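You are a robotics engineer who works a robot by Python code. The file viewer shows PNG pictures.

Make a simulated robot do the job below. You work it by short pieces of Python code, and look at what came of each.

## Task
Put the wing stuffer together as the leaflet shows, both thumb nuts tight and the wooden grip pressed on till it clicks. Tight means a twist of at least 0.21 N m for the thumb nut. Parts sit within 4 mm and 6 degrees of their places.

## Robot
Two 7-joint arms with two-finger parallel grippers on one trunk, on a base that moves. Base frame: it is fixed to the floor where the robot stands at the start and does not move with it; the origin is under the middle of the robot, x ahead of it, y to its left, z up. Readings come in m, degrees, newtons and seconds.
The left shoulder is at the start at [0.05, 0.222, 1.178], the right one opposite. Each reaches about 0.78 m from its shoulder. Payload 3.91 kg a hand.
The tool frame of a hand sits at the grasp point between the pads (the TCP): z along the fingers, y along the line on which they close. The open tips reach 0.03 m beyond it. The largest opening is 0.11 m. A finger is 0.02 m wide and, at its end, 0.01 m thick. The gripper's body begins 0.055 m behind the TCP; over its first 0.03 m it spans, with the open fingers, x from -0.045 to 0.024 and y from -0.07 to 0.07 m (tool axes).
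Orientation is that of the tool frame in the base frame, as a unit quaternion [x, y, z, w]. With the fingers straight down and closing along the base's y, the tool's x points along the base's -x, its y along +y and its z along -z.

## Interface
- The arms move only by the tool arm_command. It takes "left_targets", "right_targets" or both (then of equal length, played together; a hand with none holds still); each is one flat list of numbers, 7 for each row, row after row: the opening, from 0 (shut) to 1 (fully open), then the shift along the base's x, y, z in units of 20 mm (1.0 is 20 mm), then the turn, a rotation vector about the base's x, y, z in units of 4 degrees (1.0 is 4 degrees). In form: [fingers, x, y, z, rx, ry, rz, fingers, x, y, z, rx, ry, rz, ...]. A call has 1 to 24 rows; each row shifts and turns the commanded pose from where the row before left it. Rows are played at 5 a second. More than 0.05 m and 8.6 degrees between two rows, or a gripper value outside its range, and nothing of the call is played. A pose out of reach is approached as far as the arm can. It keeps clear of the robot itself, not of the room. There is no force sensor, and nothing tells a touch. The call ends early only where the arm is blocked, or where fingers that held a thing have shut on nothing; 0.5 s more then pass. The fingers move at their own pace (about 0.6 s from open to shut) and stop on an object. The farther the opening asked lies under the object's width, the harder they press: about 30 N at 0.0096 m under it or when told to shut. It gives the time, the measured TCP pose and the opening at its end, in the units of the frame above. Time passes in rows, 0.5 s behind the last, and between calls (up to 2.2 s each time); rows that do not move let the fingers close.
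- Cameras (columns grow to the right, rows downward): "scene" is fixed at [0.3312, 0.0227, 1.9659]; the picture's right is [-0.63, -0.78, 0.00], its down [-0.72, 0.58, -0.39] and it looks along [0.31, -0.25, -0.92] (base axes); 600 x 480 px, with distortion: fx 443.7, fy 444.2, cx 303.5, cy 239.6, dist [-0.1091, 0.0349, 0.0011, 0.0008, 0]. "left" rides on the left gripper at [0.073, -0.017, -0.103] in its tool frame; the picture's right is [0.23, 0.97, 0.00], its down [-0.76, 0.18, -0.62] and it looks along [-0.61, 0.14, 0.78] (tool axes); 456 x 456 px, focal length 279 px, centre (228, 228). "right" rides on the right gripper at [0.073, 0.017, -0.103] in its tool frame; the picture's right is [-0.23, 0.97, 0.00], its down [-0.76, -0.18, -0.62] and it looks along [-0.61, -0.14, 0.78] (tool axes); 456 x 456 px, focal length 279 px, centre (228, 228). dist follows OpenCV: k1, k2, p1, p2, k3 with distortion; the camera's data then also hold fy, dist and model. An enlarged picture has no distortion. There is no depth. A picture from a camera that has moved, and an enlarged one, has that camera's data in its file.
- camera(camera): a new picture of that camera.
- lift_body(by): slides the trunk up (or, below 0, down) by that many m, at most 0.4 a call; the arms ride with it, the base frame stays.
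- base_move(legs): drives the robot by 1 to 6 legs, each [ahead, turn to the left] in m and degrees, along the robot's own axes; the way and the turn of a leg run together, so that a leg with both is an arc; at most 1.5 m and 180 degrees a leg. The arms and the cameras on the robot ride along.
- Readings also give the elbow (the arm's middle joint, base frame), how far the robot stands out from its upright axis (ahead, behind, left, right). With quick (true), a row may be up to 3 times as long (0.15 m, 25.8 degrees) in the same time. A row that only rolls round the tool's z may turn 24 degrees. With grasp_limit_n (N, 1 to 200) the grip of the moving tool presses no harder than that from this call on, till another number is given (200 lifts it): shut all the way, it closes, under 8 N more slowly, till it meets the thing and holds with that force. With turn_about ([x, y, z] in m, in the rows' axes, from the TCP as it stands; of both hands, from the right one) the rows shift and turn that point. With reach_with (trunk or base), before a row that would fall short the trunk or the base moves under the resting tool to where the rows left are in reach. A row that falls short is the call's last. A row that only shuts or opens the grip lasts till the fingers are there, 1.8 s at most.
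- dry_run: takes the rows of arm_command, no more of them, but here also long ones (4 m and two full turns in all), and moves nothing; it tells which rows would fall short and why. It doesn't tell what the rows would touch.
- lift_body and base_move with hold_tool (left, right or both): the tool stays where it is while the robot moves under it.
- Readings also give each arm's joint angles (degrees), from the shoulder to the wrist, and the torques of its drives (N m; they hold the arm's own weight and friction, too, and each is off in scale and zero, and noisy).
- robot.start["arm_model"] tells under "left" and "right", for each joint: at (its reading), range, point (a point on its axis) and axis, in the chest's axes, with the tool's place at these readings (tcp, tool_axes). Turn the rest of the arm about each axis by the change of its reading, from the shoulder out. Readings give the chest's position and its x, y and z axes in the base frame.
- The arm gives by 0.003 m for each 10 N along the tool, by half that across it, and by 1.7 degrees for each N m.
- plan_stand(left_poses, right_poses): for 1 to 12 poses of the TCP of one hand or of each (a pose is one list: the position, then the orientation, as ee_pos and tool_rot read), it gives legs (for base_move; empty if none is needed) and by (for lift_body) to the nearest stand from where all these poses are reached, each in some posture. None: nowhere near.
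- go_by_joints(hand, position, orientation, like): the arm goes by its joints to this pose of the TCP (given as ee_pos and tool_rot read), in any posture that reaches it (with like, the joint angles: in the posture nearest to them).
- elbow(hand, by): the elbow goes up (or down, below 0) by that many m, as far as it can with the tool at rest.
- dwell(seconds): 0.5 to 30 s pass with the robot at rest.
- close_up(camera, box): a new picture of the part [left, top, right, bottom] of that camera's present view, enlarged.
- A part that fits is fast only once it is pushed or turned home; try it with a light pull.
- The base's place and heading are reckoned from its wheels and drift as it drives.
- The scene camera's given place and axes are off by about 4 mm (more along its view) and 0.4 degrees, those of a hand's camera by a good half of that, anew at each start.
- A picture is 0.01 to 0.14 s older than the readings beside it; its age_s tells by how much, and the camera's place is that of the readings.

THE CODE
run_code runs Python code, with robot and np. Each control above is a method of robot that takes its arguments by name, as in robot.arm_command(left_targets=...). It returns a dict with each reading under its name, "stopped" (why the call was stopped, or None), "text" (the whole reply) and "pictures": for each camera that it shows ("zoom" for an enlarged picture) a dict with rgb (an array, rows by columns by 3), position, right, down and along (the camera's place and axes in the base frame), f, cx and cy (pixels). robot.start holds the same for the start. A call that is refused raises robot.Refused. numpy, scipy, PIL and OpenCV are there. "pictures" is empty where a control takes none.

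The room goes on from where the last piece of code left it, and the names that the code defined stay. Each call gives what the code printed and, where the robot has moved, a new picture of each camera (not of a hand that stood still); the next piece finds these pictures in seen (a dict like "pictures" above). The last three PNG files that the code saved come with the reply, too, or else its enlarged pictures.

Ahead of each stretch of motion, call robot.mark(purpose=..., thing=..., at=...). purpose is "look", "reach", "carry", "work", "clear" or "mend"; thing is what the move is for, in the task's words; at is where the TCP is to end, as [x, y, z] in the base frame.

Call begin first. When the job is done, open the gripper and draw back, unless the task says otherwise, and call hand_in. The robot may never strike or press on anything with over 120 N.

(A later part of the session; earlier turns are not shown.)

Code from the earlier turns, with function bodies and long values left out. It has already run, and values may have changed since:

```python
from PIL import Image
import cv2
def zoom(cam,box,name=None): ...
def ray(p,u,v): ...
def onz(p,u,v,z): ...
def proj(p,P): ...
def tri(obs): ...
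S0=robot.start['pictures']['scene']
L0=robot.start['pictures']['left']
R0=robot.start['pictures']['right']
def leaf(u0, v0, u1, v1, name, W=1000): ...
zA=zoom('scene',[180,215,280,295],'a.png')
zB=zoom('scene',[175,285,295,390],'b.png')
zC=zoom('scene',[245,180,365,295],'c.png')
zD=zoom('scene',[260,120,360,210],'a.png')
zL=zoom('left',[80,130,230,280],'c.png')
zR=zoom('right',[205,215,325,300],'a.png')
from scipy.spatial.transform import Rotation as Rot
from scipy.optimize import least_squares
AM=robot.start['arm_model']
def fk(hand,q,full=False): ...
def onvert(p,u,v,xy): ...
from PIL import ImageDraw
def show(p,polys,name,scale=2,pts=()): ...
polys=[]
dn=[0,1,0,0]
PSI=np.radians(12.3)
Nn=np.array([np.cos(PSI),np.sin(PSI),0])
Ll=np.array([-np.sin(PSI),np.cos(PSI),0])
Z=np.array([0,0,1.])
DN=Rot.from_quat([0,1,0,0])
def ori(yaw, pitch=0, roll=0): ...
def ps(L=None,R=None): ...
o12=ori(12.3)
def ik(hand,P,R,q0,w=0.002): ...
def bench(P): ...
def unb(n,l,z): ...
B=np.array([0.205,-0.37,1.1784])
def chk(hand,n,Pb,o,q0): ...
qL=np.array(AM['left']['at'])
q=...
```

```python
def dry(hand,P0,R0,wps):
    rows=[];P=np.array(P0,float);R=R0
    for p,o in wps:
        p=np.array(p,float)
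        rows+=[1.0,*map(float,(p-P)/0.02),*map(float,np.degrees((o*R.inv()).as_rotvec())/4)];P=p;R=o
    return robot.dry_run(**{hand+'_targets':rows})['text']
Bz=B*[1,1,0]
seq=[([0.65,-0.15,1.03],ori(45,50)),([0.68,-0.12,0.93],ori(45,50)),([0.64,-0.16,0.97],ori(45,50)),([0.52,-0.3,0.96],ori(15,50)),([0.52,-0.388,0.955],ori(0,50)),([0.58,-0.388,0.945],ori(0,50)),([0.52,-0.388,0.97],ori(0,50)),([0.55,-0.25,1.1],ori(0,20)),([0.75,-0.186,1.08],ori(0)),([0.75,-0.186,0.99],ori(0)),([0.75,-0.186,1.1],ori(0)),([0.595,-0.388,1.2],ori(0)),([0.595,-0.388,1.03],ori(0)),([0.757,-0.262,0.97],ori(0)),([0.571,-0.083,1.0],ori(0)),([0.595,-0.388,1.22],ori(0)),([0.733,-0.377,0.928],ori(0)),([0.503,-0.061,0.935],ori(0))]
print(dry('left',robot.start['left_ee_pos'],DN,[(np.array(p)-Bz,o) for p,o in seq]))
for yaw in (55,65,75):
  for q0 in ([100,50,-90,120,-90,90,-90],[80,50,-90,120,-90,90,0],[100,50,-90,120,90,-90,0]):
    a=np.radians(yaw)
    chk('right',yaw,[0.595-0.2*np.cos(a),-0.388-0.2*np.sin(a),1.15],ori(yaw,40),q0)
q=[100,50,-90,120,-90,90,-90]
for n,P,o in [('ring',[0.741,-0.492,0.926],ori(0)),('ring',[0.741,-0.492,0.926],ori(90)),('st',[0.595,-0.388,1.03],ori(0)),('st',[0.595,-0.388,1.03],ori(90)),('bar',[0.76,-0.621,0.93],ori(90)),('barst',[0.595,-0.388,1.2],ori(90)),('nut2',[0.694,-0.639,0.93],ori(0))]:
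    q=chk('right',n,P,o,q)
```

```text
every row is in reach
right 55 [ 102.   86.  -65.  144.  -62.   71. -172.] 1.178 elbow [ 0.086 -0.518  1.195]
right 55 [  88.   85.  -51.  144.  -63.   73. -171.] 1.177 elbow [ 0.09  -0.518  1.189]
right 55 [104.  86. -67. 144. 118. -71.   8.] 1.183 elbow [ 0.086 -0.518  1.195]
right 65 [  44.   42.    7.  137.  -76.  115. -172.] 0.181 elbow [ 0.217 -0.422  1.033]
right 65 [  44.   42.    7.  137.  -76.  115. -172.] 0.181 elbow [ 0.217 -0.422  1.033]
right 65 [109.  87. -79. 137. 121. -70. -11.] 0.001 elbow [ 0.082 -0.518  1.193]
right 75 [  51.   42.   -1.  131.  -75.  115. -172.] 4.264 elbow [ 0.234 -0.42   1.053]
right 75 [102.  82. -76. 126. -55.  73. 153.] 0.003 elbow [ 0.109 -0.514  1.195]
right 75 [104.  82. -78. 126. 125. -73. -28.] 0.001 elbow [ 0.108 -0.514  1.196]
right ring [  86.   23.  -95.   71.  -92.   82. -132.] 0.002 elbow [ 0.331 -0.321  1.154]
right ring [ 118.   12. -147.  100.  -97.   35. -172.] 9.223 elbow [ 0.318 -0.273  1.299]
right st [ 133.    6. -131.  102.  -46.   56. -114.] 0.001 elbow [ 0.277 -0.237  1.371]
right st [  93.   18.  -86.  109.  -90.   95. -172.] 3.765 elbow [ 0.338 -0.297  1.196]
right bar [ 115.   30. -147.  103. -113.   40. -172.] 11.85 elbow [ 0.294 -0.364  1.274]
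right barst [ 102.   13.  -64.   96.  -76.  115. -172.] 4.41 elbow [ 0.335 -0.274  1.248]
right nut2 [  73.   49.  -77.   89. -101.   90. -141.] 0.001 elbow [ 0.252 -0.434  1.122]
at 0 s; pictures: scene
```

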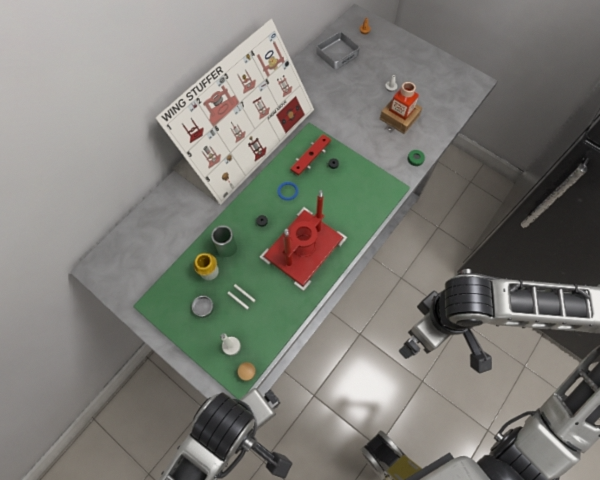

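```python
tgt=unb(0.205,-0.36,0)[:2]
def endp(x):
    th=np.radians(x[0]);r=0.1
    p=np.array([-0.0002,-0.0014])+x[1]*np.array([np.cos(th),np.sin(th)])
    return p+r*np.array([np.sin(PSI)-np.sin(th),-np.cos(PSI)+np.cos(th)])-tgt
x=least_squares(endp,[-55,0.3]).x
legs=[[0.0,float(x[0]-0.2)],[float(x[1]),0.0],[float(0.1*np.radians(12.3-x[0])),float(12.3-x[0])]]
print(legs)
robot.mark(purpose='reach',thing='wing stuffer parts',at=list(map(float,unb(0.205+0.392,-0.36+0.096,1.196))))
r=robot.base_move(legs=legs);print(r['text']);last=r
```

```text
[[0.0, -57.05567781529519], [0.3148654683519387, 0.0], [0.12069942743253002, 69.15567781529519]]
t: 7.8
left_ee_pos: [0.6389, -0.1148, 1.1969]
left_tool_rot: [-0.126, 0.992, 0.0, 0.001]
left_opening: 0.1101
left_joint angles: [112.5, 29.2, -78.7, 96.7, -66.7, 108.8, -106.5]
left_joint torques: [13.76, 0.05, 6.19, -2.15, -0.07, -0.14, -0.08]
left_elbow: [0.482, 0.1096, 1.2842]
right_ee_pos: [0.6474, -0.4782, 1.1845]
right_tool_rot: [-0.123, 0.992, 0.0, 0.0]
right_opening: 0.1099
right_joint angles: [-10.1, 126.1, 37.8, 120.1, 132.6, -90.6, 45.9]
right_joint torques: [5.5, 5.07, 4.5, -3.57, -0.06, -0.05, -0.02]
right_elbow: [0.4928, -0.7203, 1.356]
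trunk travel left (down, up): [-0.42, 0.062]
robot x, y, heading: [0.2813, -0.3034, 14.3]
stands out: [0.437, 0.293, 0.414, 0.529]
chest position: [0.2832, -0.304, 1.1777]
chest axes: [[0.9691, 0.2468, 0.0001], [-0.2468, 0.9691, -0.0001], [-0.0001, 0.0001, 1.0]]
at 8 s; pictures: scene, right, left
```

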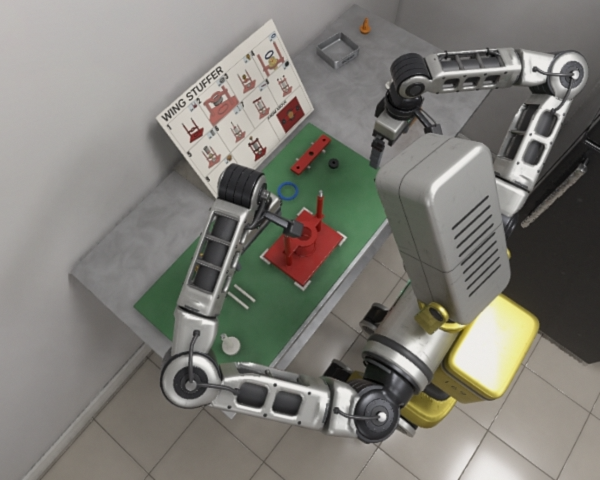

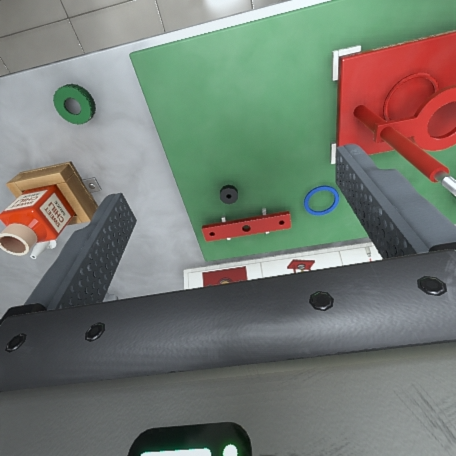

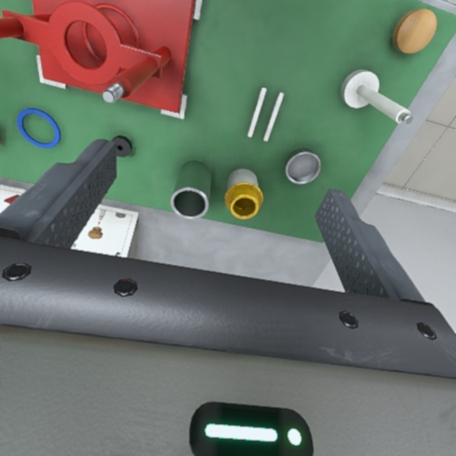

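```python
import time
def mosaic(cam,k=4,region=None):
    W,H=(600,480) if cam=='scene' else (456,456)
    tiles=[]
    for i in range(k):
        for j in range(k):
            b=[W*i/k,H*j/k,W*(i+1)/k,H*(j+1)/k]
            if region is None and cam!='scene' and b[1]>=330: continue
            if region is not None and (b[2]<=region[0] or b[0]>=region[2] or b[3]<=region[1] or b[1]>=region[3]): continue
            tiles.append(zoom(cam,b))
    t=tiles[0]
    f=(443.7 if cam=='scene' else 279.3)*k
    cx,cy=W*k/2,H*k/2
    out=np.zeros((H*k,W*k,3),np.uint8)
    for t in tiles:
        s=f/t['f']
        # continuous coordinates: pixel i covers [i,i+1]
        M=np.array([[s,0,cx-s*t['cx']+0.5*s-0.5],[0,s,cy-s*t['cy']+0.5*s-0.5]])
        w=cv2.warpAffine(t['rgb'],M,(W*k,H*k),flags=cv2.INTER_LINEAR,borderMode=cv2.BORDER_REPLICATE)
        m=cv2.warpAffine(np.ones(t['rgb'].shape[:2],np.uint8),M,(W*k,H*k),flags=cv2.INTER_NEAREST)>0
        out[m]=w[m]
    return dict(rgb=out,position=t['position'],right=t['right'],down=t['down'],along=t['along'],f=f,cx=cx,cy=cy,cam=cam,tiles=[(t['f'],t['cx'],t['cy'],tuple(t['position'])) for t in tiles])
t0=time.time()
V={}
V['L1']=mosaic('left');V['R1']=mosaic('right')
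print(time.time()-t0, V['L1']['tiles'][:4])
Image.fromarray(V['L1']['rgb'][:1000]).save('a.png');Image.fromarray(V['R1']['rgb'][:1100,700:]).save('b.png')
```

```text
26.779993057250977 [(1117.1, 912.0, 912.0, (np.float64(0.5726), np.float64(-0.148), np.float64(1.2979))), (1117.1, 912.0, 456.0, (np.float64(0.5726), np.float64(-0.148), np.float64(1.2979))), (1117.1, 912.0, 0.0, (np.float64(0.5726), np.float64(-0.148), np.float64(1.2979))), (1117.1, 456.0, 912.0, (np.float64(0.5726), np.float64(-0.148), np.float64(1.2979)))]
at 8 s; pictures: a.png, b.png
```

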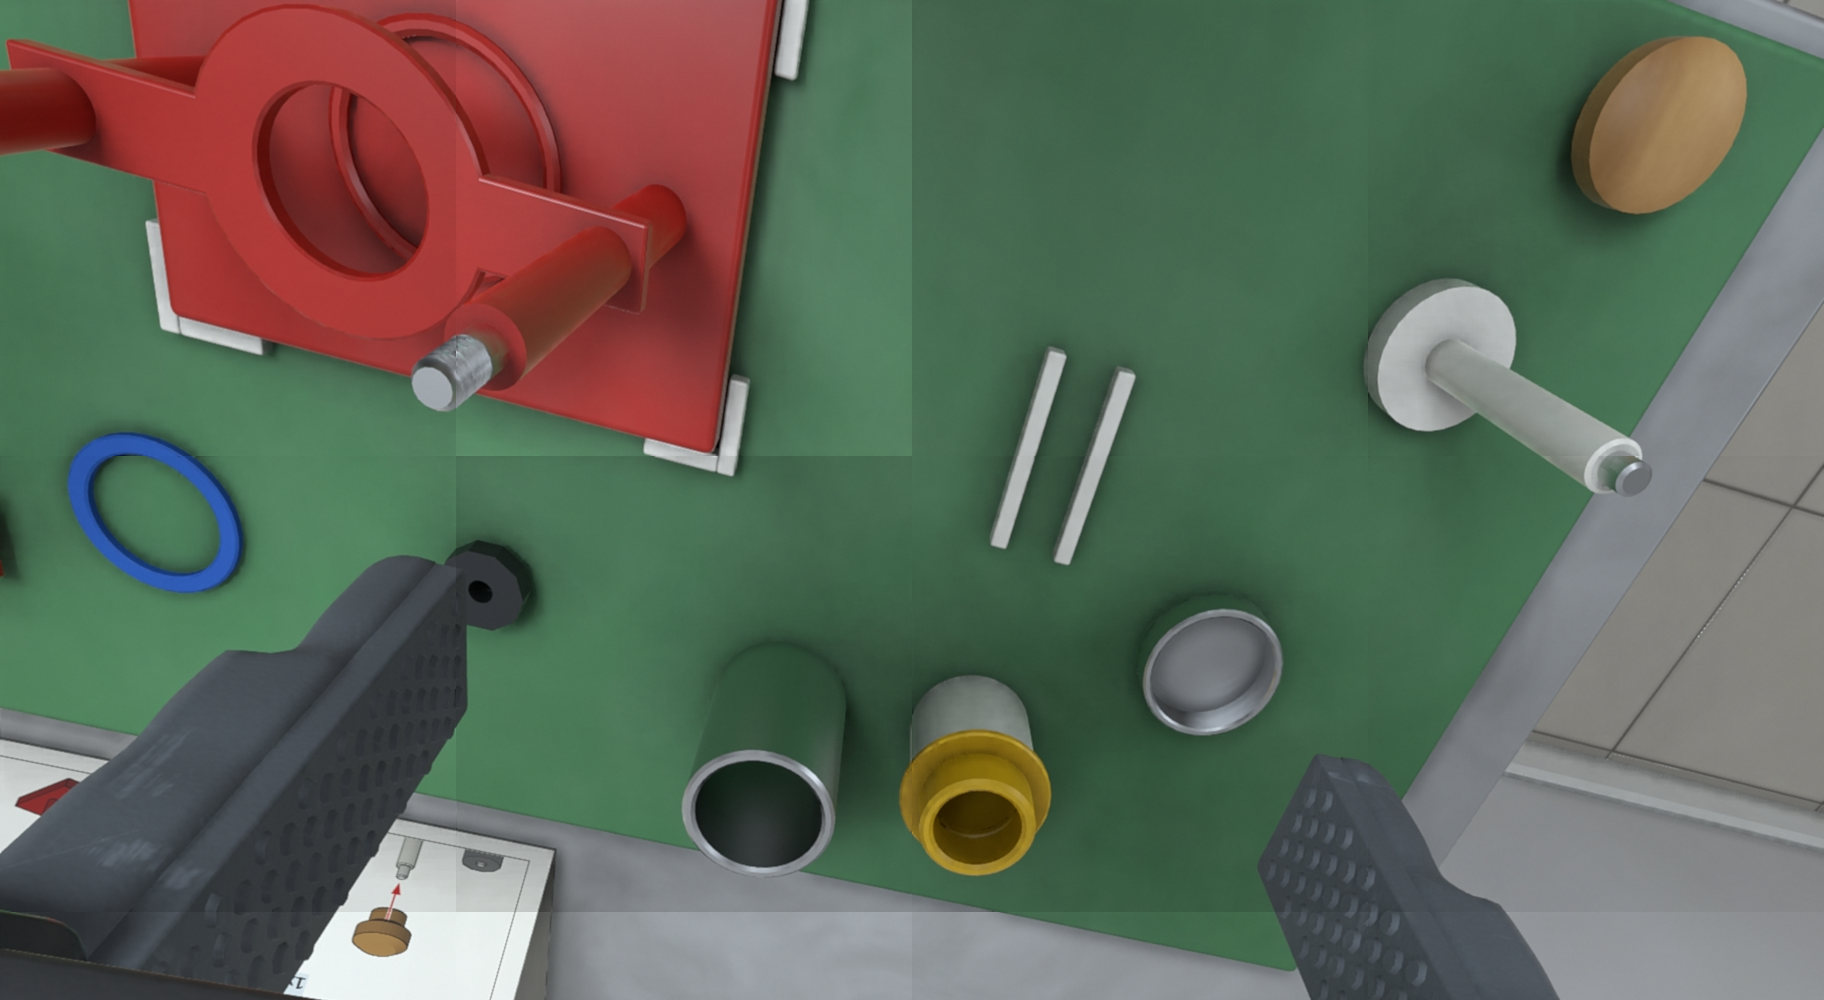

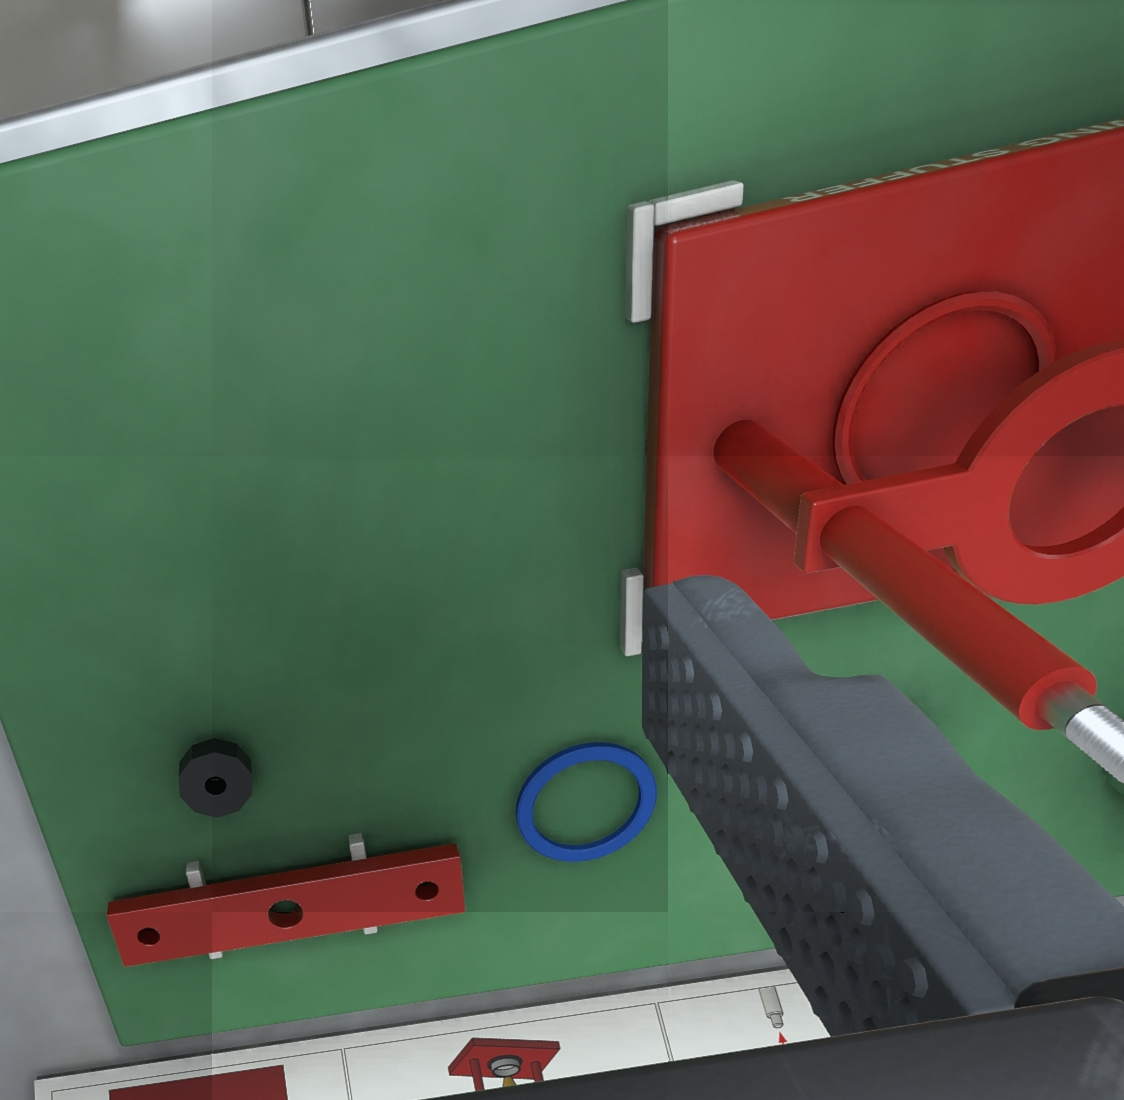

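```python
from scipy.ndimage import map_coordinates,gaussian_filter
def circ(x,y,z,r,n=72,a0=0,a1=360):
    a=np.radians(np.linspace(a0,a1,n));return np.c_[x+r*np.cos(a),y+r*np.sin(a),np.full(n,z)]
def smooth(p):
    if '_s' not in p: p['_s']=gaussian_filter(p['rgb'].astype(np.float32),(1,1,0))
    return p['_s']
def samp(p,uv):
    im=smooth(p);return np.stack([map_coordinates(im[...,c],[uv[...,1]-.5,uv[...,0]-.5],order=1,mode='nearest') for c in range(3)],-1)
def onzs(p,uv,z):
    d=((uv[:,0]-p['cx'])/p['f'])[:,None]*p['right']+((uv[:,1]-p['cy'])/p['f'])[:,None]*p['down']+p['along']
    return p['position']+d*((z-p['position'][2])/d[:,2])[:,None]
def fitc(X):
    A=np.c_[2*X[:,:2],np.ones(len(X))];s=np.linalg.lstsq(A,(X[:,:2]**2).sum(1),rcond=None)[0]
    return np.array([s[0],s[1],np.sqrt(s[2]+s[0]**2+s[1]**2)])
def edge(p,z,pts=None,c=None,win=(4,2.5,2),arc=None,minfrac=0.25):
    if c is None: c=fitc(onzs(p,np.array(pts,float),z))
    H,W=p['rgb'].shape[:2]
    a=arc or (0,357)
    for w in win:
        s=proj(p,circ(c[0],c[1],z,c[2],120,*a));t=np.gradient(s,axis=0);n=np.c_[t[:,1],-t[:,0]];n/=np.linalg.norm(n,axis=1)[:,None]
        ok=(s[:,0]>6)&(s[:,0]<W-6)&(s[:,1]>6)&(s[:,1]<H-6);s=s[ok];n=n[ok]
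        k=np.arange(-w-1,w+1.01,0.25);I=samp(p,s[:,None]+k[None,:,None]*n[:,None])
        g=np.linalg.norm(I[:,8:]-I[:,:-8],axis=2);kk=k[4:-4];j=g.argmax(1);gm=g.max(1)
        ok=(j>0)&(j<len(kk)-1)&(gm>max(4,minfrac*np.percentile(gm,75)))
        e=(s+kk[j][:,None]*n)[ok];X=onzs(p,e,z)
        px=np.linalg.norm(np.r_[c[:2],z]-p['position'])/p['f']
        f=lambda c:(np.linalg.norm(X[:,:2]-c[:2],axis=1)-c[2])/px
        c=least_squares(f,c,loss='cauchy',f_scale=0.4,x_scale=1e-3).x
    inl=np.abs(f(c))<0.9
    return c,e[inl]
for n,p in dict(zA=zA,zB=zB,zC=zC,zD=zD).items(): V[n]=dict(p,cam='scene',old=True)
V['L0']=dict(zL,cam='left',old=True);V['R0']=dict(zR,cam='right',old=True)
OBS=[]  # (view, axis, level, radius name, edge points)
def addc(v,axis,lev,rn,z,pts=None,c=None,off=(0,0),**k):
    p=V[v] if c is None else cam(v)
    c,e=edge(p,z,None if pts is None else np.array(pts)+off,c,**k)
    OBS[:]=[o for o in OBS if o[:4]!=(v,axis,lev,rn)]
    OBS.append((v,axis,lev,rn,e));X0.setdefault(axis+'.x',c[0]);X0.setdefault(axis+'.y',c[1]);X0.setdefault('z.'+lev,z);X0.setdefault('r.'+rn,c[2])
    print(v,axis,lev,rn,c.round(4),len(e))
def addp(v,axis,lev,z,uv,off=(0,0)):
    uv=np.array(uv,float)+off;c=onz(V[v],*uv,z)
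    OBS[:]=[o for o in OBS if o[:4]!=(v,axis,lev,None)]
    OBS.append((v,axis,lev,None,uv));X0.setdefault(axis+'.x',c[0]);X0.setdefault(axis+'.y',c[1]);X0.setdefault('z.'+lev,z)
X0={}
addc('L1','st','bridge','hole',.988,[(252,150),(325,81),(428,210),(365,281)])
addc('L1','pL','pin','pintop',1.111,[(413,384),(432,366),(454,390),(436,409)])
addc('L1','cup','cup','cupo',.912,[(1143,682),(1225,609),(1282,660),(1200,735)])
addc('L1','bar_','barrel','bari',.975,[(694,810),(755,761),(822,818),(760,867)])
addc('L1','noz','noztop','nozi',.97,[(933,828),(977,791),(1022,827),(976,864)])
addc('L1','noz','flange','flange',.95,[(901,797),(975,732),(1051,793)])
addc('L1','plu','disc','disc',.911,[(1378,372),(1465,285),(1516,340),(1425,431)])
addp('L1','plu','tip',1.03,(1633,478));addp('L1','n1','nut',.91,(480,591))
addp('L1','ring','ringm',.897,(155.5,512))
o=(700,0)
addp('R1','ring','ringm',.897,(586.5,802),o);addp('R1','n2','nut',.91,(215,785),o)
addp('R1','bL','bar',.913,(427,890),o);addp('R1','bC','bar',.913,(285.5,913),o);addp('R1','bR','bar',.913,(148.5,936),o)
addc('R1','st','bridge','hole',.988,[(1009,518),(1056,555),(1120,527),(1120,406),(1050,440)],off=o)
addc('zC','st','bridge','hole',.988,[(262,225),(295,194),(329,224),(296,254)])
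addp('zC','pL','pin',1.111,(222.5,210));addp('zC','pR','pin',1.111,(366,48))
addp('zD','ring','ringm',.897,(182.5,379.5));addp('zD','n2','nut',.91,(425,228.5));addp('zA','n1','nut',.91,(492.5,31.5))
addp('zD','bL','bar',.913,(236,255));addp('zD','bC','bar',.913,(306,180));addp('zD','bR','bar',.913,(374,107))
addc('zB','cup','cup','cupo',.912,[(110,98),(160,49),(204,92),(153,142)])
addc('zB','plu','disc','disc',.911,[(245,274),(287,232),(326,270),(284,313)])
addp('zB','plu','tip',1.03,(247.5,228.5))
addc('zA','bar_','barrel','bari',.975,[(202,124),(257,72),(308,118),(251,170)])
addc('zA','noz','noztop','nozi',.97,[(104,279),(147,240),(184,275),(141,314)])
addc('L0','cup','cup','cupo',.912,[(197,358),(283,364),(243,394),(240,331)])
addc('L0','plu','disc','disc',.911,[(221,195),(260,164),(303,200),(272,232)])
addp('L0','plu','tip',1.03,(212.5,347))
```

```text
L1 st bridge hole [ 0.6604 -0.2523  0.0193] 93
L1 pL pin pintop [ 0.6469 -0.1937  0.003 ] 111
L1 cup cup cupo [0.6913 0.0418 0.026 ] 113
L1 bar_ barrel bari [ 0.7878 -0.0957  0.0221] 100
L1 noz noztop nozi [ 0.7603 -0.0242  0.0158] 120
L1 noz flange flange [ 0.7602 -0.0242  0.0282] 58
L1 plu disc disc [0.5692 0.0415 0.0211] 107
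R1 st bridge hole [ 0.6632 -0.2489  0.0191] 74
zC st bridge hole [ 0.6678 -0.2501  0.0192] 119
zB cup cup cupo [0.6999 0.0435 0.0257] 119
zB plu disc disc [0.5778 0.0442 0.0211] 112
zA bar_ barrel bari [ 0.7948 -0.0954  0.022 ] 110
zA noz noztop nozi [ 0.7688 -0.0217  0.0159] 120
L0 cup cup cupo [0.7007 0.0348 0.0261] 99
L0 plu disc disc [0.5771 0.0366 0.0213] 108
at 8 s; pictures: none, as the robot has not moved
```

```python
def ortho(p):
    M=np.c_[p['right'],p['down'],p['along']];u,s,vt=np.linalg.svd(M);return u@vt
def g6(X,n): return np.array([X.get(n+'.%d'%i,0.) for i in range(6)])
def camof(p,X=None,v=None):
    X=X0 if X is None else X
    M=ortho(p);d=g6(X,'cam'+p['cam'])
    if v and p['cam']!='scene': d=d+g6(X,'v'+p.get('pose',v))
    pos=p['position']+M@d[:3];M=M@Rot.from_rotvec(d[3:]).as_matrix()
    if p.get('old') or p['cam']=='scene':
        d=g6(X,'odo');R=Rot.from_rotvec(d[3:]).as_matrix();c0=np.array([0.28,-0.3,1.0])
        pos=R@(pos-c0)+c0+d[:3];M=R@M
    q=dict(p);q.update(position=pos,right=M[:,0],down=M[:,1],along=M[:,2]);return q
def cam(v):
    smooth(V[v]);return camof(V[v],X0,v)
EXTRA=[]
def ba(verbose=True):
    pri={};dg=np.radians
    for n,s in [('camleft',[.0023]*3+[dg(.25)]*3),('camright',[.0023]*3+[dg(.25)]*3),('camscene',[.004,.004,.008]+[dg(.4)]*3),('odo',[.03,.03,.0007,dg(.05),dg(.05),dg(2)])]:
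        for i in range(6): pri[n+'.%d'%i]=s[i]
    vs=sorted({o[0] for o in OBS})
    for v in vs:
        if V[v]['cam']!='scene':
            for i in range(6): pri['v'+V[v].get('pose',v)+'.%d'%i]=([.0005]*3+[dg(.07)]*3)[i]
    for k in pri: X0.setdefault(k,0.)
    keys=list(X0);x0=np.array([X0[k] for k in keys])
    def res(x,parts=False):
        X=dict(zip(keys,x));C={v:camof(V[v],X,v) for v in vs};out=[]
        for v,a,l,rn,e in OBS:
            c=np.array([X[a+'.x'],X[a+'.y'],X['z.'+l]]);p=C[v]
            if rn is None: out.append((proj(p,c)-e)/1.0)
            else:
                Hm=np.array([[p['f'],0,p['cx']],[0,p['f'],p['cy']],[0,0,1]])@np.array([p['right'],p['down'],p['along']])@np.c_[[1,0,0],[0,1,0],c-p['position']]
                Hi=np.linalg.inv(Hm);Q=Hi.T@np.diag([1,1,-X['r.'+rn]**2])@Hi
                h=np.c_[e,np.ones(len(e))];g=h@Q
                out.append((g*h).sum(1)/(2*np.linalg.norm(g[:,:2],axis=1))/0.8*np.sqrt(4/120))
        if parts: return out
        out.append([X[k]/s for k,s in pri.items()]);out.append((x-x0)/0.3)
        for f in EXTRA: out.append(np.atleast_1d(f(X)))
        return np.concatenate(out)
    s=least_squares(res,x0,x_scale=1e-3,loss='soft_l1',f_scale=2,max_nfev=25)
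    X0.update(dict(zip(keys,s.x)));sd=np.sqrt(np.diag(np.linalg.inv(s.jac.T@s.jac)));global SD;SD=dict(zip(keys,sd))
    print('cost',round(s.cost,1),[(o[0],o[1],o[2],round(float(np.linalg.norm(r)),1)) for o,r in zip(OBS,res(s.x,True)) if np.linalg.norm(r)>1.8])
    for n in ('camleft','camright','camscene','odo'): d=g6(X0,n);print(n,(d[:3]*1000).round(1),np.degrees(d[3:]).round(2),(g6(SD,n)[:3]*1000).round(1))
    if verbose: print('; '.join('%s %.1f(%.1f)'%(k,X0[k]*1000,SD[k]*1000) for k in keys if k not in pri and (verbose is True or any(t in k for t in verbose))))
EXTRA.append(lambda X:[(X['pL.'+k]+X['pR.'+k]-2*X['st.'+k])/0.0002 for k in 'xy'])
ba()
```

```text
cost 9.6 []
camleft [-0.   1.1  0.4] [ 0.11  0.07 -0.09] [2.  1.8 1.9]
camright [ 0.  -0.9 -0.4] [0.11 0.05 0.01] [2.1 1.9 1.8]
camscene [ 1.3 -0.4  1.5] [0.12 0.27 0.09] [2.6 3.  5.1]
odo [-4.4  1.2 -0.3] [-0.01  0.    0.5 ] [3.1 2.7 0.7]
st.x 660.3(1.9); st.y -251.0(1.8); z.bridge 991.2(3.3); r.hole 19.1(0.2); pL.x 646.9(1.9); pL.y -192.7(1.9); z.pin 1113.4(2.6); r.pintop 3.0(0.1); cup.x 690.5(2.2); cup.y 41.0(3.2); z.cup 914.4(4.1); r.cupo 25.8(0.2); bar_.x 784.3(2.5); bar_.y -96.1(2.4); z.barrel 980.9(3.8); r.bari 21.7(0.2); noz.x 760.8(2.4); noz.y -23.4(2.8); z.noztop 969.4(3.8); r.nozi 15.8(0.2); z.flange 949.1(3.9); r.flange 28.3(0.3); plu.x 569.2(2.0); plu.y 41.1(3.1); z.disc 912.2(4.1); r.disc 21.0(0.2); z.tip 1029.7(3.3); n1.x 786.2(2.9); n1.y -211.1(2.0); z.nut 913.6(4.7); ring.x 817.8(2.9); ring.y -322.0(2.0); z.ringm 901.0(4.2); n2.x 804.7(3.2); n2.y -474.3(2.5); bL.x 853.1(3.3); bL.y -384.8(2.2); z.bar 915.8(4.4); bC.x 866.5(3.5); bC.y -443.1(2.4); bR.x 880.2(3.7); bR.y -501.5(2.8); pR.x 673.7(2.0); pR.y -309.3(1.9)
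at 8 s; pictures: none, as the robot has not moved
```

```python
PSI=np.radians(12.95);PS=12.95
Nn=np.array([np.cos(PSI),np.sin(PSI),0]);Ll=np.array([-np.sin(PSI),np.cos(PSI),0])
def P3(a,z): return np.array([X0[a+'.x'],X0[a+'.y'],X0['z.'+z] if isinstance(z,str) else z])
def st(n,l,z): return P3('st',z)+n*Nn+l*Ll
def rel(P): d=np.array(P)-P3('st',0);return np.array([d@Nn,d@Ll,d[2]])
def chest(): return np.array(last['chest position']),Rot.from_matrix(np.array(last['chest axes']).T)
def ikw(hand,P,o,q0):
    c,Rc=chest();return ik(hand,Rc.inv().apply(P-c),Rc.inv()*o,np.array(q0,float))
a=np.radians(72)
Pobs=st(-0.215*np.cos(a),-0.215*np.sin(a),1.16);Oobs=ori(PS+72,40)
q1,e=ikw('right',Pobs,Oobs,[107,85,-79,131,123,-71,-20]);print(q1,e)
q0=np.array(last['right_joint angles']);c,Rc=chest()
for s in np.linspace(0,1,7):
    P,R,pts=fk('right',q0+(q1-q0)*s,True);print(rel(Rc.apply(P)+c).round(3),(Rc.apply(pts[3])+c).round(3))
def toolpose(p):
    sg=1 if p['cam']=='left' else -1
    pos=np.array([0.0734,-sg*0.0172,-0.1032])
    Mt=np.array([[sg*0.2286,0.9735,0],[-0.7610,sg*0.1787,-0.6236],[-0.6071,sg*0.1425,0.7817]]).T
    R=Rot.from_matrix(ortho(p)@Mt.T);return p['position']-R.apply(pos),R
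for h,v in (('left','L1'),('right','R1')):
    R=Rot.from_quat(last[h+'_tool_rot']);print(R.inv().apply(V[v]['position']-last[h+'_ee_pos']),(R.inv().as_matrix()@ortho(V[v])).T.ravel())
    P,R=toolpose(V[v])
    print(h,[proj(cam(v),P+R.apply([x,y,0.03])).round(0) for y in (-.055,.055) for x in (.01,-.01)])
print(DN.inv().apply(L0['position']-robot.start['left_ee_pos']),DN.inv().apply(R0['position']-robot.start['right_ee_pos']))
def crop(p,box,name=None,scale=1,polys=()):
    box=[int(b) for b in box]
    im=Image.fromarray(p['rgb']).crop(box);im=im.resize((int(im.width*scale),int(im.height*scale)),Image.BICUBIC);d=ImageDraw.Draw(im)
    for pl_ in polys:
        s=(proj(p,pl_)-box[:2])*scale
        for x in s: d.point(tuple(x),fill='cyan')
    if name: im.save(name)
    return im
def side(ims,name):
    W=sum(i.width for i in ims);H=max(i.height for i in ims);o=Image.new('RGB',(W,H));x=0
    for i in ims: o.paste(i,(x,0));x+=i.width
    o.save(name)
side([crop(V['L1'],[350,530,500,780],scale=2),crop(V['L1'],[1240,730,1390,980],scale=2),crop(V['R1'],[410,740,560,990],scale=2),crop(V['R1'],[1320,550,1470,800],scale=2)],'a.png')
```

```text
[108.2141  91.6645 -77.8817 129.3523 128.4677 -77.6836 -26.9881] 0.00021325118129524715
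[-0.064 -0.219  1.184] [ 0.491 -0.721  1.357]
[-0.073 -0.261  1.189] [ 0.442 -0.755  1.335]
[-0.082 -0.284  1.183] [ 0.411 -0.78   1.295]
[-0.083 -0.286  1.171] [ 0.403 -0.796  1.251]
[-0.077 -0.268  1.162] [ 0.414 -0.802  1.212]
[-0.07  -0.238  1.159] [ 0.439 -0.8    1.189]
[-0.066 -0.204  1.16 ] [ 0.469 -0.794  1.185]
[ 0.0723 -0.0156 -0.1011] [ 0.226   0.9741 -0.0002 -0.7627  0.1768 -0.6221 -0.6059  0.1407  0.783 ]
left [array([493., 565.]), array([493., 707.]), array([1320.,  746.]), array([1258.,  861.])]
[ 0.0733  0.0162 -0.1022] [-0.226   0.9741 -0.0001 -0.7608 -0.1765 -0.6246 -0.6084 -0.1411  0.781 ]
right [array([504., 762.]), array([565., 876.]), array([1326.,  585.]), array([1327.,  725.])]
[ 0.0735 -0.0159 -0.1029] [ 0.0735  0.0165 -0.1034]
at 8 s; pictures: a.png
```

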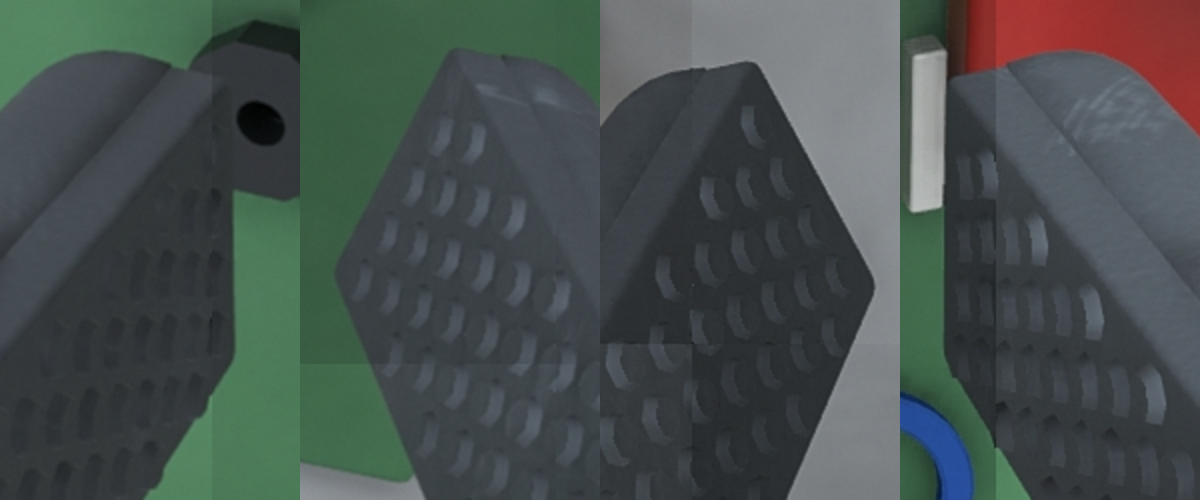

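```python
MOUNT={}
for h in ('left','right'):
    r=robot.close_up(camera=h,box=[0,0,100,100]);p=r['pictures']['zoom']
    if h+'_tool_rot' not in r: r=robot.camera(camera=h);p=r['pictures'][h]
    print(r.keys())
    if h+'_tool_rot' in r:
        R=Rot.from_quat(r[h+'_tool_rot']);print(r[h+'_tool_rot'],r[h+'_ee_pos'],R.inv().apply(p['position']-r[h+'_ee_pos']))
def mount(h):
    sg=1 if h=='left' else -1
    return dict(cam=h,position=np.array([0.0731,-sg*0.0171,-0.1031]),right=np.array([sg*0.2286,0.9735,0]),down=np.array([-0.7610,sg*0.1787,-0.6236]),along=np.array([-0.6071,sg*0.1425,0.7817]),f=1117.2,cx=912,cy=912)
FING={'left':np.array([(465,567.5),(468,707.5),(1316,753),(1256.5,866.5)]),'right':np.array([(487,769.5),(548,883.5),(1343,589),(1342,727)])}
X0.update({'f.y':0.056,'f.x':0.01,'f.z':0.03})
def fing(X):
    o=[[(X['f.y']-.0555)/.001,(X['f.x']-.01)/.0004,(X['f.z']-.03)/.0005]]
    P=np.array([[sx*X['f.x'],sy*X['f.y'],X['f.z']] for sy in (-1,1) for sx in (1,-1)])
    for h in FING: o.append((proj(camof(mount(h),X),P)-FING[h]).ravel()/1.5)
    return np.concatenate(o)
EXTRA.append(fing);ba();print(fing(X0))
Image.new('RGB',(8,8)).save('a.png')
```

```text
dict_keys(['stopped', 'text', 'taken', 'pictures'])
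dict_keys(['stopped', 'text', 'taken', 'pictures'])
cost 12.2 []
camleft [1.5 0.5 0.1] [ 0.1   0.13 -0.1 ] [0.4 0.5 1.4]
camright [ 0.  -2.2  1.1] [ 0.09  0.19 -0.06] [0.7 0.6 1.4]
camscene [1.3 0.1 0.1] [0.08 0.22 0.06] [2.3 2.8 3.3]
odo [-5.   1.  -0.3] [-0.01  0.    0.51] [2.4 2.1 0.7]
st.x 659.6(1.0); st.y -250.2(0.7); z.bridge 989.3(2.0); r.hole 19.2(0.1); pL.x 646.2(1.0); pL.y -191.7(0.6); z.pin 1111.9(1.9); r.pintop 3.0(0.1); cup.x 689.2(1.3); cup.y 42.7(1.5); z.cup 913.8(2.7); r.cupo 25.8(0.2); bar_.x 783.2(1.7); bar_.y -94.5(1.0); z.barrel 980.3(2.6); r.bari 21.8(0.2); noz.x 759.7(1.5); noz.y -21.8(1.2); z.noztop 968.9(2.5); r.nozi 15.8(0.1); z.flange 948.6(2.6); r.flange 28.3(0.3); plu.x 567.7(1.0); plu.y 42.7(1.4); z.disc 911.7(2.7); r.disc 21.1(0.1); z.tip 1029.2(2.1); n1.x 785.5(1.8); n1.y -209.7(0.8); z.nut 912.4(3.2); ring.x 817.4(1.8); ring.y -321.0(0.9); z.ringm 899.4(2.7); n2.x 804.2(2.0); n2.y -473.3(1.2); bL.x 852.5(2.1); bL.y -383.7(1.1); z.bar 914.4(3.0); bC.x 866.0(2.2); bC.y -442.0(1.2); bR.x 879.8(2.4); bR.y -500.4(1.4); pR.x 673.1(1.2); pR.y -308.6(0.9); f.y 56.5(0.5); f.x 9.8(0.1); f.z 29.9(0.5)
[ 1.0077 -0.4317 -0.1806  0.4185 -0.0948 -0.5449  0.051   0.2605  0.1804 -0.0685 -0.2098  0.0243  0.3967  0.2234 -0.4777 -0.0398 -0.3964 -0.1848  0.486 ]
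at 8 s; pictures: a.png
```

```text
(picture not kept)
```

```python
fl=lambda a:[float(x) for x in a]
robot.mark(purpose='reach',thing='seal ring',at=fl(Pobs))
r=robot.go_by_joints(hand='right',position=fl(Pobs),orientation=fl(Oobs.as_quat()),like=fl(q1));print(r['text']);last=r
```

```text
t: 12.1
left_ee_pos: [0.6392, -0.1148, 1.1967]
left_tool_rot: [-0.126, 0.992, 0.0, 0.001]
left_opening: 0.1101
left_joint angles: [112.5, 29.1, -78.7, 96.7, -66.7, 108.8, -106.5]
left_joint torques: [14.23, 0.73, 6.2, -1.86, 0.02, -0.1, -0.1]
left_elbow: [0.4822, 0.1102, 1.2826]
right_ee_pos: [0.641, -0.4652, 1.1606]
right_tool_rot: [-0.634, 0.692, 0.233, 0.253]
right_opening: 0.1099
right_joint angles: [95.8, 91.9, -65.7, 129.3, 128.9, -77.3, -27.5]
right_joint torques: [3.43, -0.04, 5.17, -1.31, 0.27, 0.52, 0.01]
right_elbow: [0.4693, -0.795, 1.188]
trunk travel left (down, up): [-0.42, 0.062]
robot x, y, heading: [0.2814, -0.3034, 14.3]
stands out: [0.437, 0.293, 0.414, 0.583]
chest position: [0.2834, -0.304, 1.1772]
chest axes: [[0.969, 0.2471, 0.0], [-0.2471, 0.969, 0.0], [0.0, 0.0, 1.0]]
at 12 s; pictures: scene, right
```

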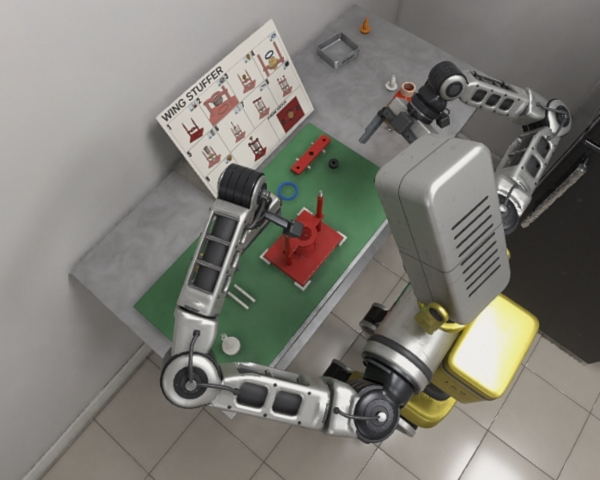

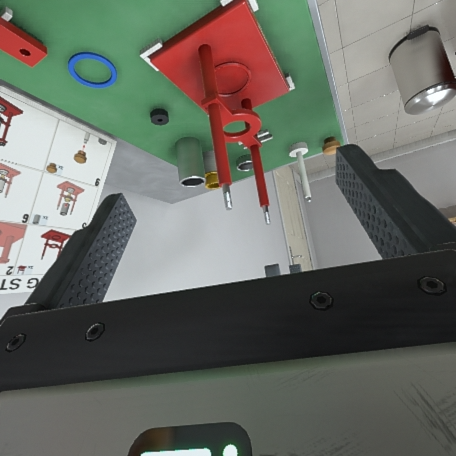

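```python
V['R2']=mosaic('right',4,[0,0,342,228])
crop(V['R2'],[0,0,1368,912],'a.png')
```

```text
at 12 s; pictures: a.png
```

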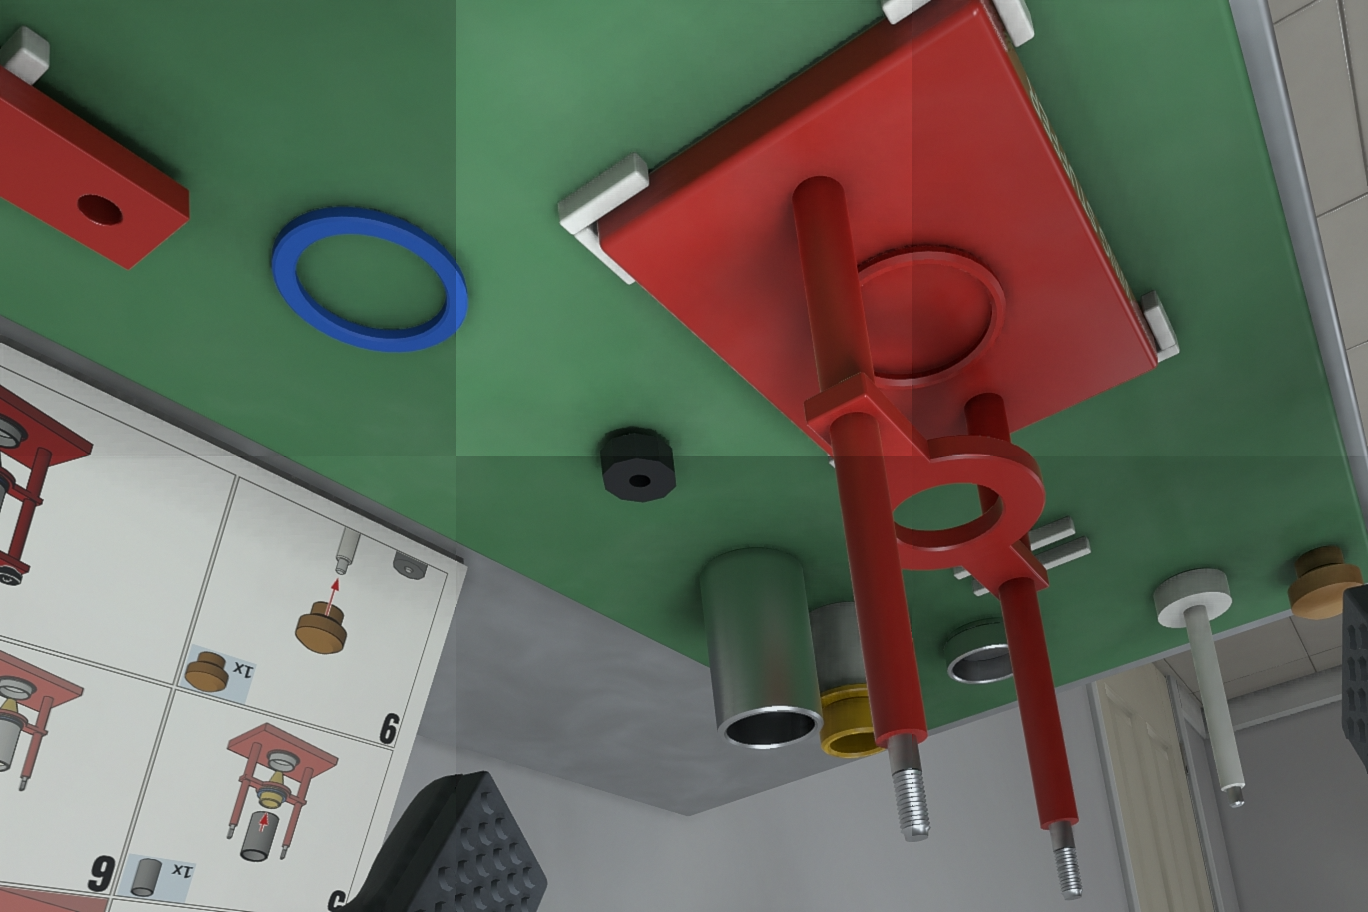

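```python
addp('R2','pR','pin',1.11,(916,835));addp('R2','pL','pin',1.11,(1072,895));addp('R2','plu','tip',1.03,(1237.5,803.5))
addp('R2','n1','nut',.91,(639.5,480.5));addp('R2','bL','bar',.914,(100,210))
addc('R2','st','bridge','hole',.989,[(893,522),(960,483),(1002,505),(935,550)])
addc('R2','bar_','barrel','bari',.980,[(727,731),(770,711),(816,724),(770,744)])
addc('R2','ring','ring','ringo',.901,[(273,268),(345,220),(467,300),(395,351)])
addc('R1','ring','ring','ringo',.901,[(517,815),(600,747),(657,793),(575,861)],off=(700,0))
addc('L1','ring','ring','ringo',.901,[(68,485),(120,437),(240,545),(188,592)])
addc('zD','ring','ring','ringo',.901,[(128,379),(183,331),(236,377),(181,425)])
addc('R2','st','seat','seato',.916,[(1006,305),(930,252),(910,386),(865,273)])
addc('R1','st','seat','seati',.916,[(849,445),(985,307),(1039,355),(900,345)],off=(700,0))
addc('zC','st','seat','seato',.916,[(345,272),(297,320),(298,226)])
ba()
def W(P,w): return lambda:0
def look(v,P,half,scale,polys=(),rot=False):
    p=cam(v);s=proj(p,P);im=crop(p,[s[0]-half,s[1]-half,s[0]+half,s[1]+half],None,scale,polys)
    return im.rotate(180) if rot else im
def C(a,z,r,n=90): P=P3(a,z);return circ(*P,r,n)
zm=0.897
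side([look('R2',P3('n1',.905),60,4,[C('n1',zm,.009),C('n1','nut',.014),C('n1',zm+.004,.014)]),look('R2',P3('plu',.905),60,4,[C('plu',zm,.021),C('plu','disc',.021)]),look('R2',P3('cup',.905),60,4,[C('cup',zm,.026),C('cup','cup',.026)])],'a.png')
side([look('R2',P3('ring',.9),120,3,[C('ring',zm,.0275),C('ring','ring',.0215)]),look('R2',P3('bar_',.94),120,3,[C('bar_',zm,.0255),C('bar_','barrel',.0255)])],'b.png')
```

```text
R2 st bridge hole [ 0.6603 -0.2524  0.0188] 103
R2 bar_ barrel bari [ 0.7849 -0.0965  0.0214] 94
R2 ring ring ringo [ 0.8181 -0.3246  0.0279] 116
R1 ring ring ringo [ 0.8223 -0.3217  0.0281] 120
L1 ring ring ringo [ 0.8189 -0.3227  0.0279] 120
zD ring ring ringo [ 0.8251 -0.3211  0.0278] 120
R2 st seat seato [ 0.6599 -0.2536  0.0314] 51
R1 st seat seati [ 0.6632 -0.2507  0.0276] 62
zC st seat seato [ 0.6674 -0.2488  0.0312] 67
cost 34.0 [('L1', 'st', 'bridge', 2.3), ('L1', 'ring', 'ringm', 3.0), ('R2', 'st', 'bridge', 1.9), ('L1', 'ring', 'ring', 1.9), ('R1', 'st', 'seat', 2.0)]
camleft [1.6 0.  2. ] [ 0.07  0.11 -0.08] [0.3 0.4 0.9]
camright [ 0.4 -2.2  2.9] [ 0.19  0.05 -0.14] [0.3 0.4 0.9]
camscene [1.9 0.4 1.2] [0.14 0.15 0.11] [2.  2.2 2.5]
odo [-6.2  2.1 -0.3] [-0.01  0.    0.53] [2.2 1.9 0.7]
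st.x 660.7(0.5); st.y -250.0(0.6); z.bridge 985.7(0.8); r.hole 19.1(0.1); pL.x 647.5(0.5); pL.y -191.6(0.5); z.pin 1107.6(0.8); r.pintop 3.0(0.1); cup.x 690.4(0.8); cup.y 43.9(1.1); z.cup 910.6(1.5); r.cupo 25.9(0.2); bar_.x 785.0(0.8); bar_.y -93.8(0.8); z.barrel 976.5(1.1); r.bari 21.8(0.1); noz.x 761.1(0.9); noz.y -20.8(0.9); z.noztop 965.5(1.5); r.nozi 15.9(0.1); z.flange 945.1(1.6); r.flange 28.4(0.3); plu.x 568.5(0.7); plu.y 43.9(1.1); z.disc 908.4(1.5); r.disc 21.1(0.1); z.tip 1026.3(1.2); n1.x 787.2(0.8); n1.y -209.5(0.7); z.nut 908.2(1.1); ring.x 819.9(0.7); ring.y -321.0(0.6); z.ringm 894.5(1.2); n2.x 805.9(0.9); n2.y -474.0(0.8); bL.x 854.4(0.9); bL.y -383.9(0.7); z.bar 910.2(1.2); bC.x 868.1(1.0); bC.y -442.5(0.8); bR.x 882.0(1.1); bR.y -501.2(0.9); pR.x 674.0(0.5); pR.y -308.5(0.7); f.y 55.8(0.4); f.x 9.7(0.1); f.z 29.9(0.5); z.ring 896.7(1.1); r.ringo 28.0(0.1); z.seat 911.3(1.0); r.seato 31.5(0.2); r.seati 27.5(0.2)
at 12 s; pictures: a.png, b.png
```

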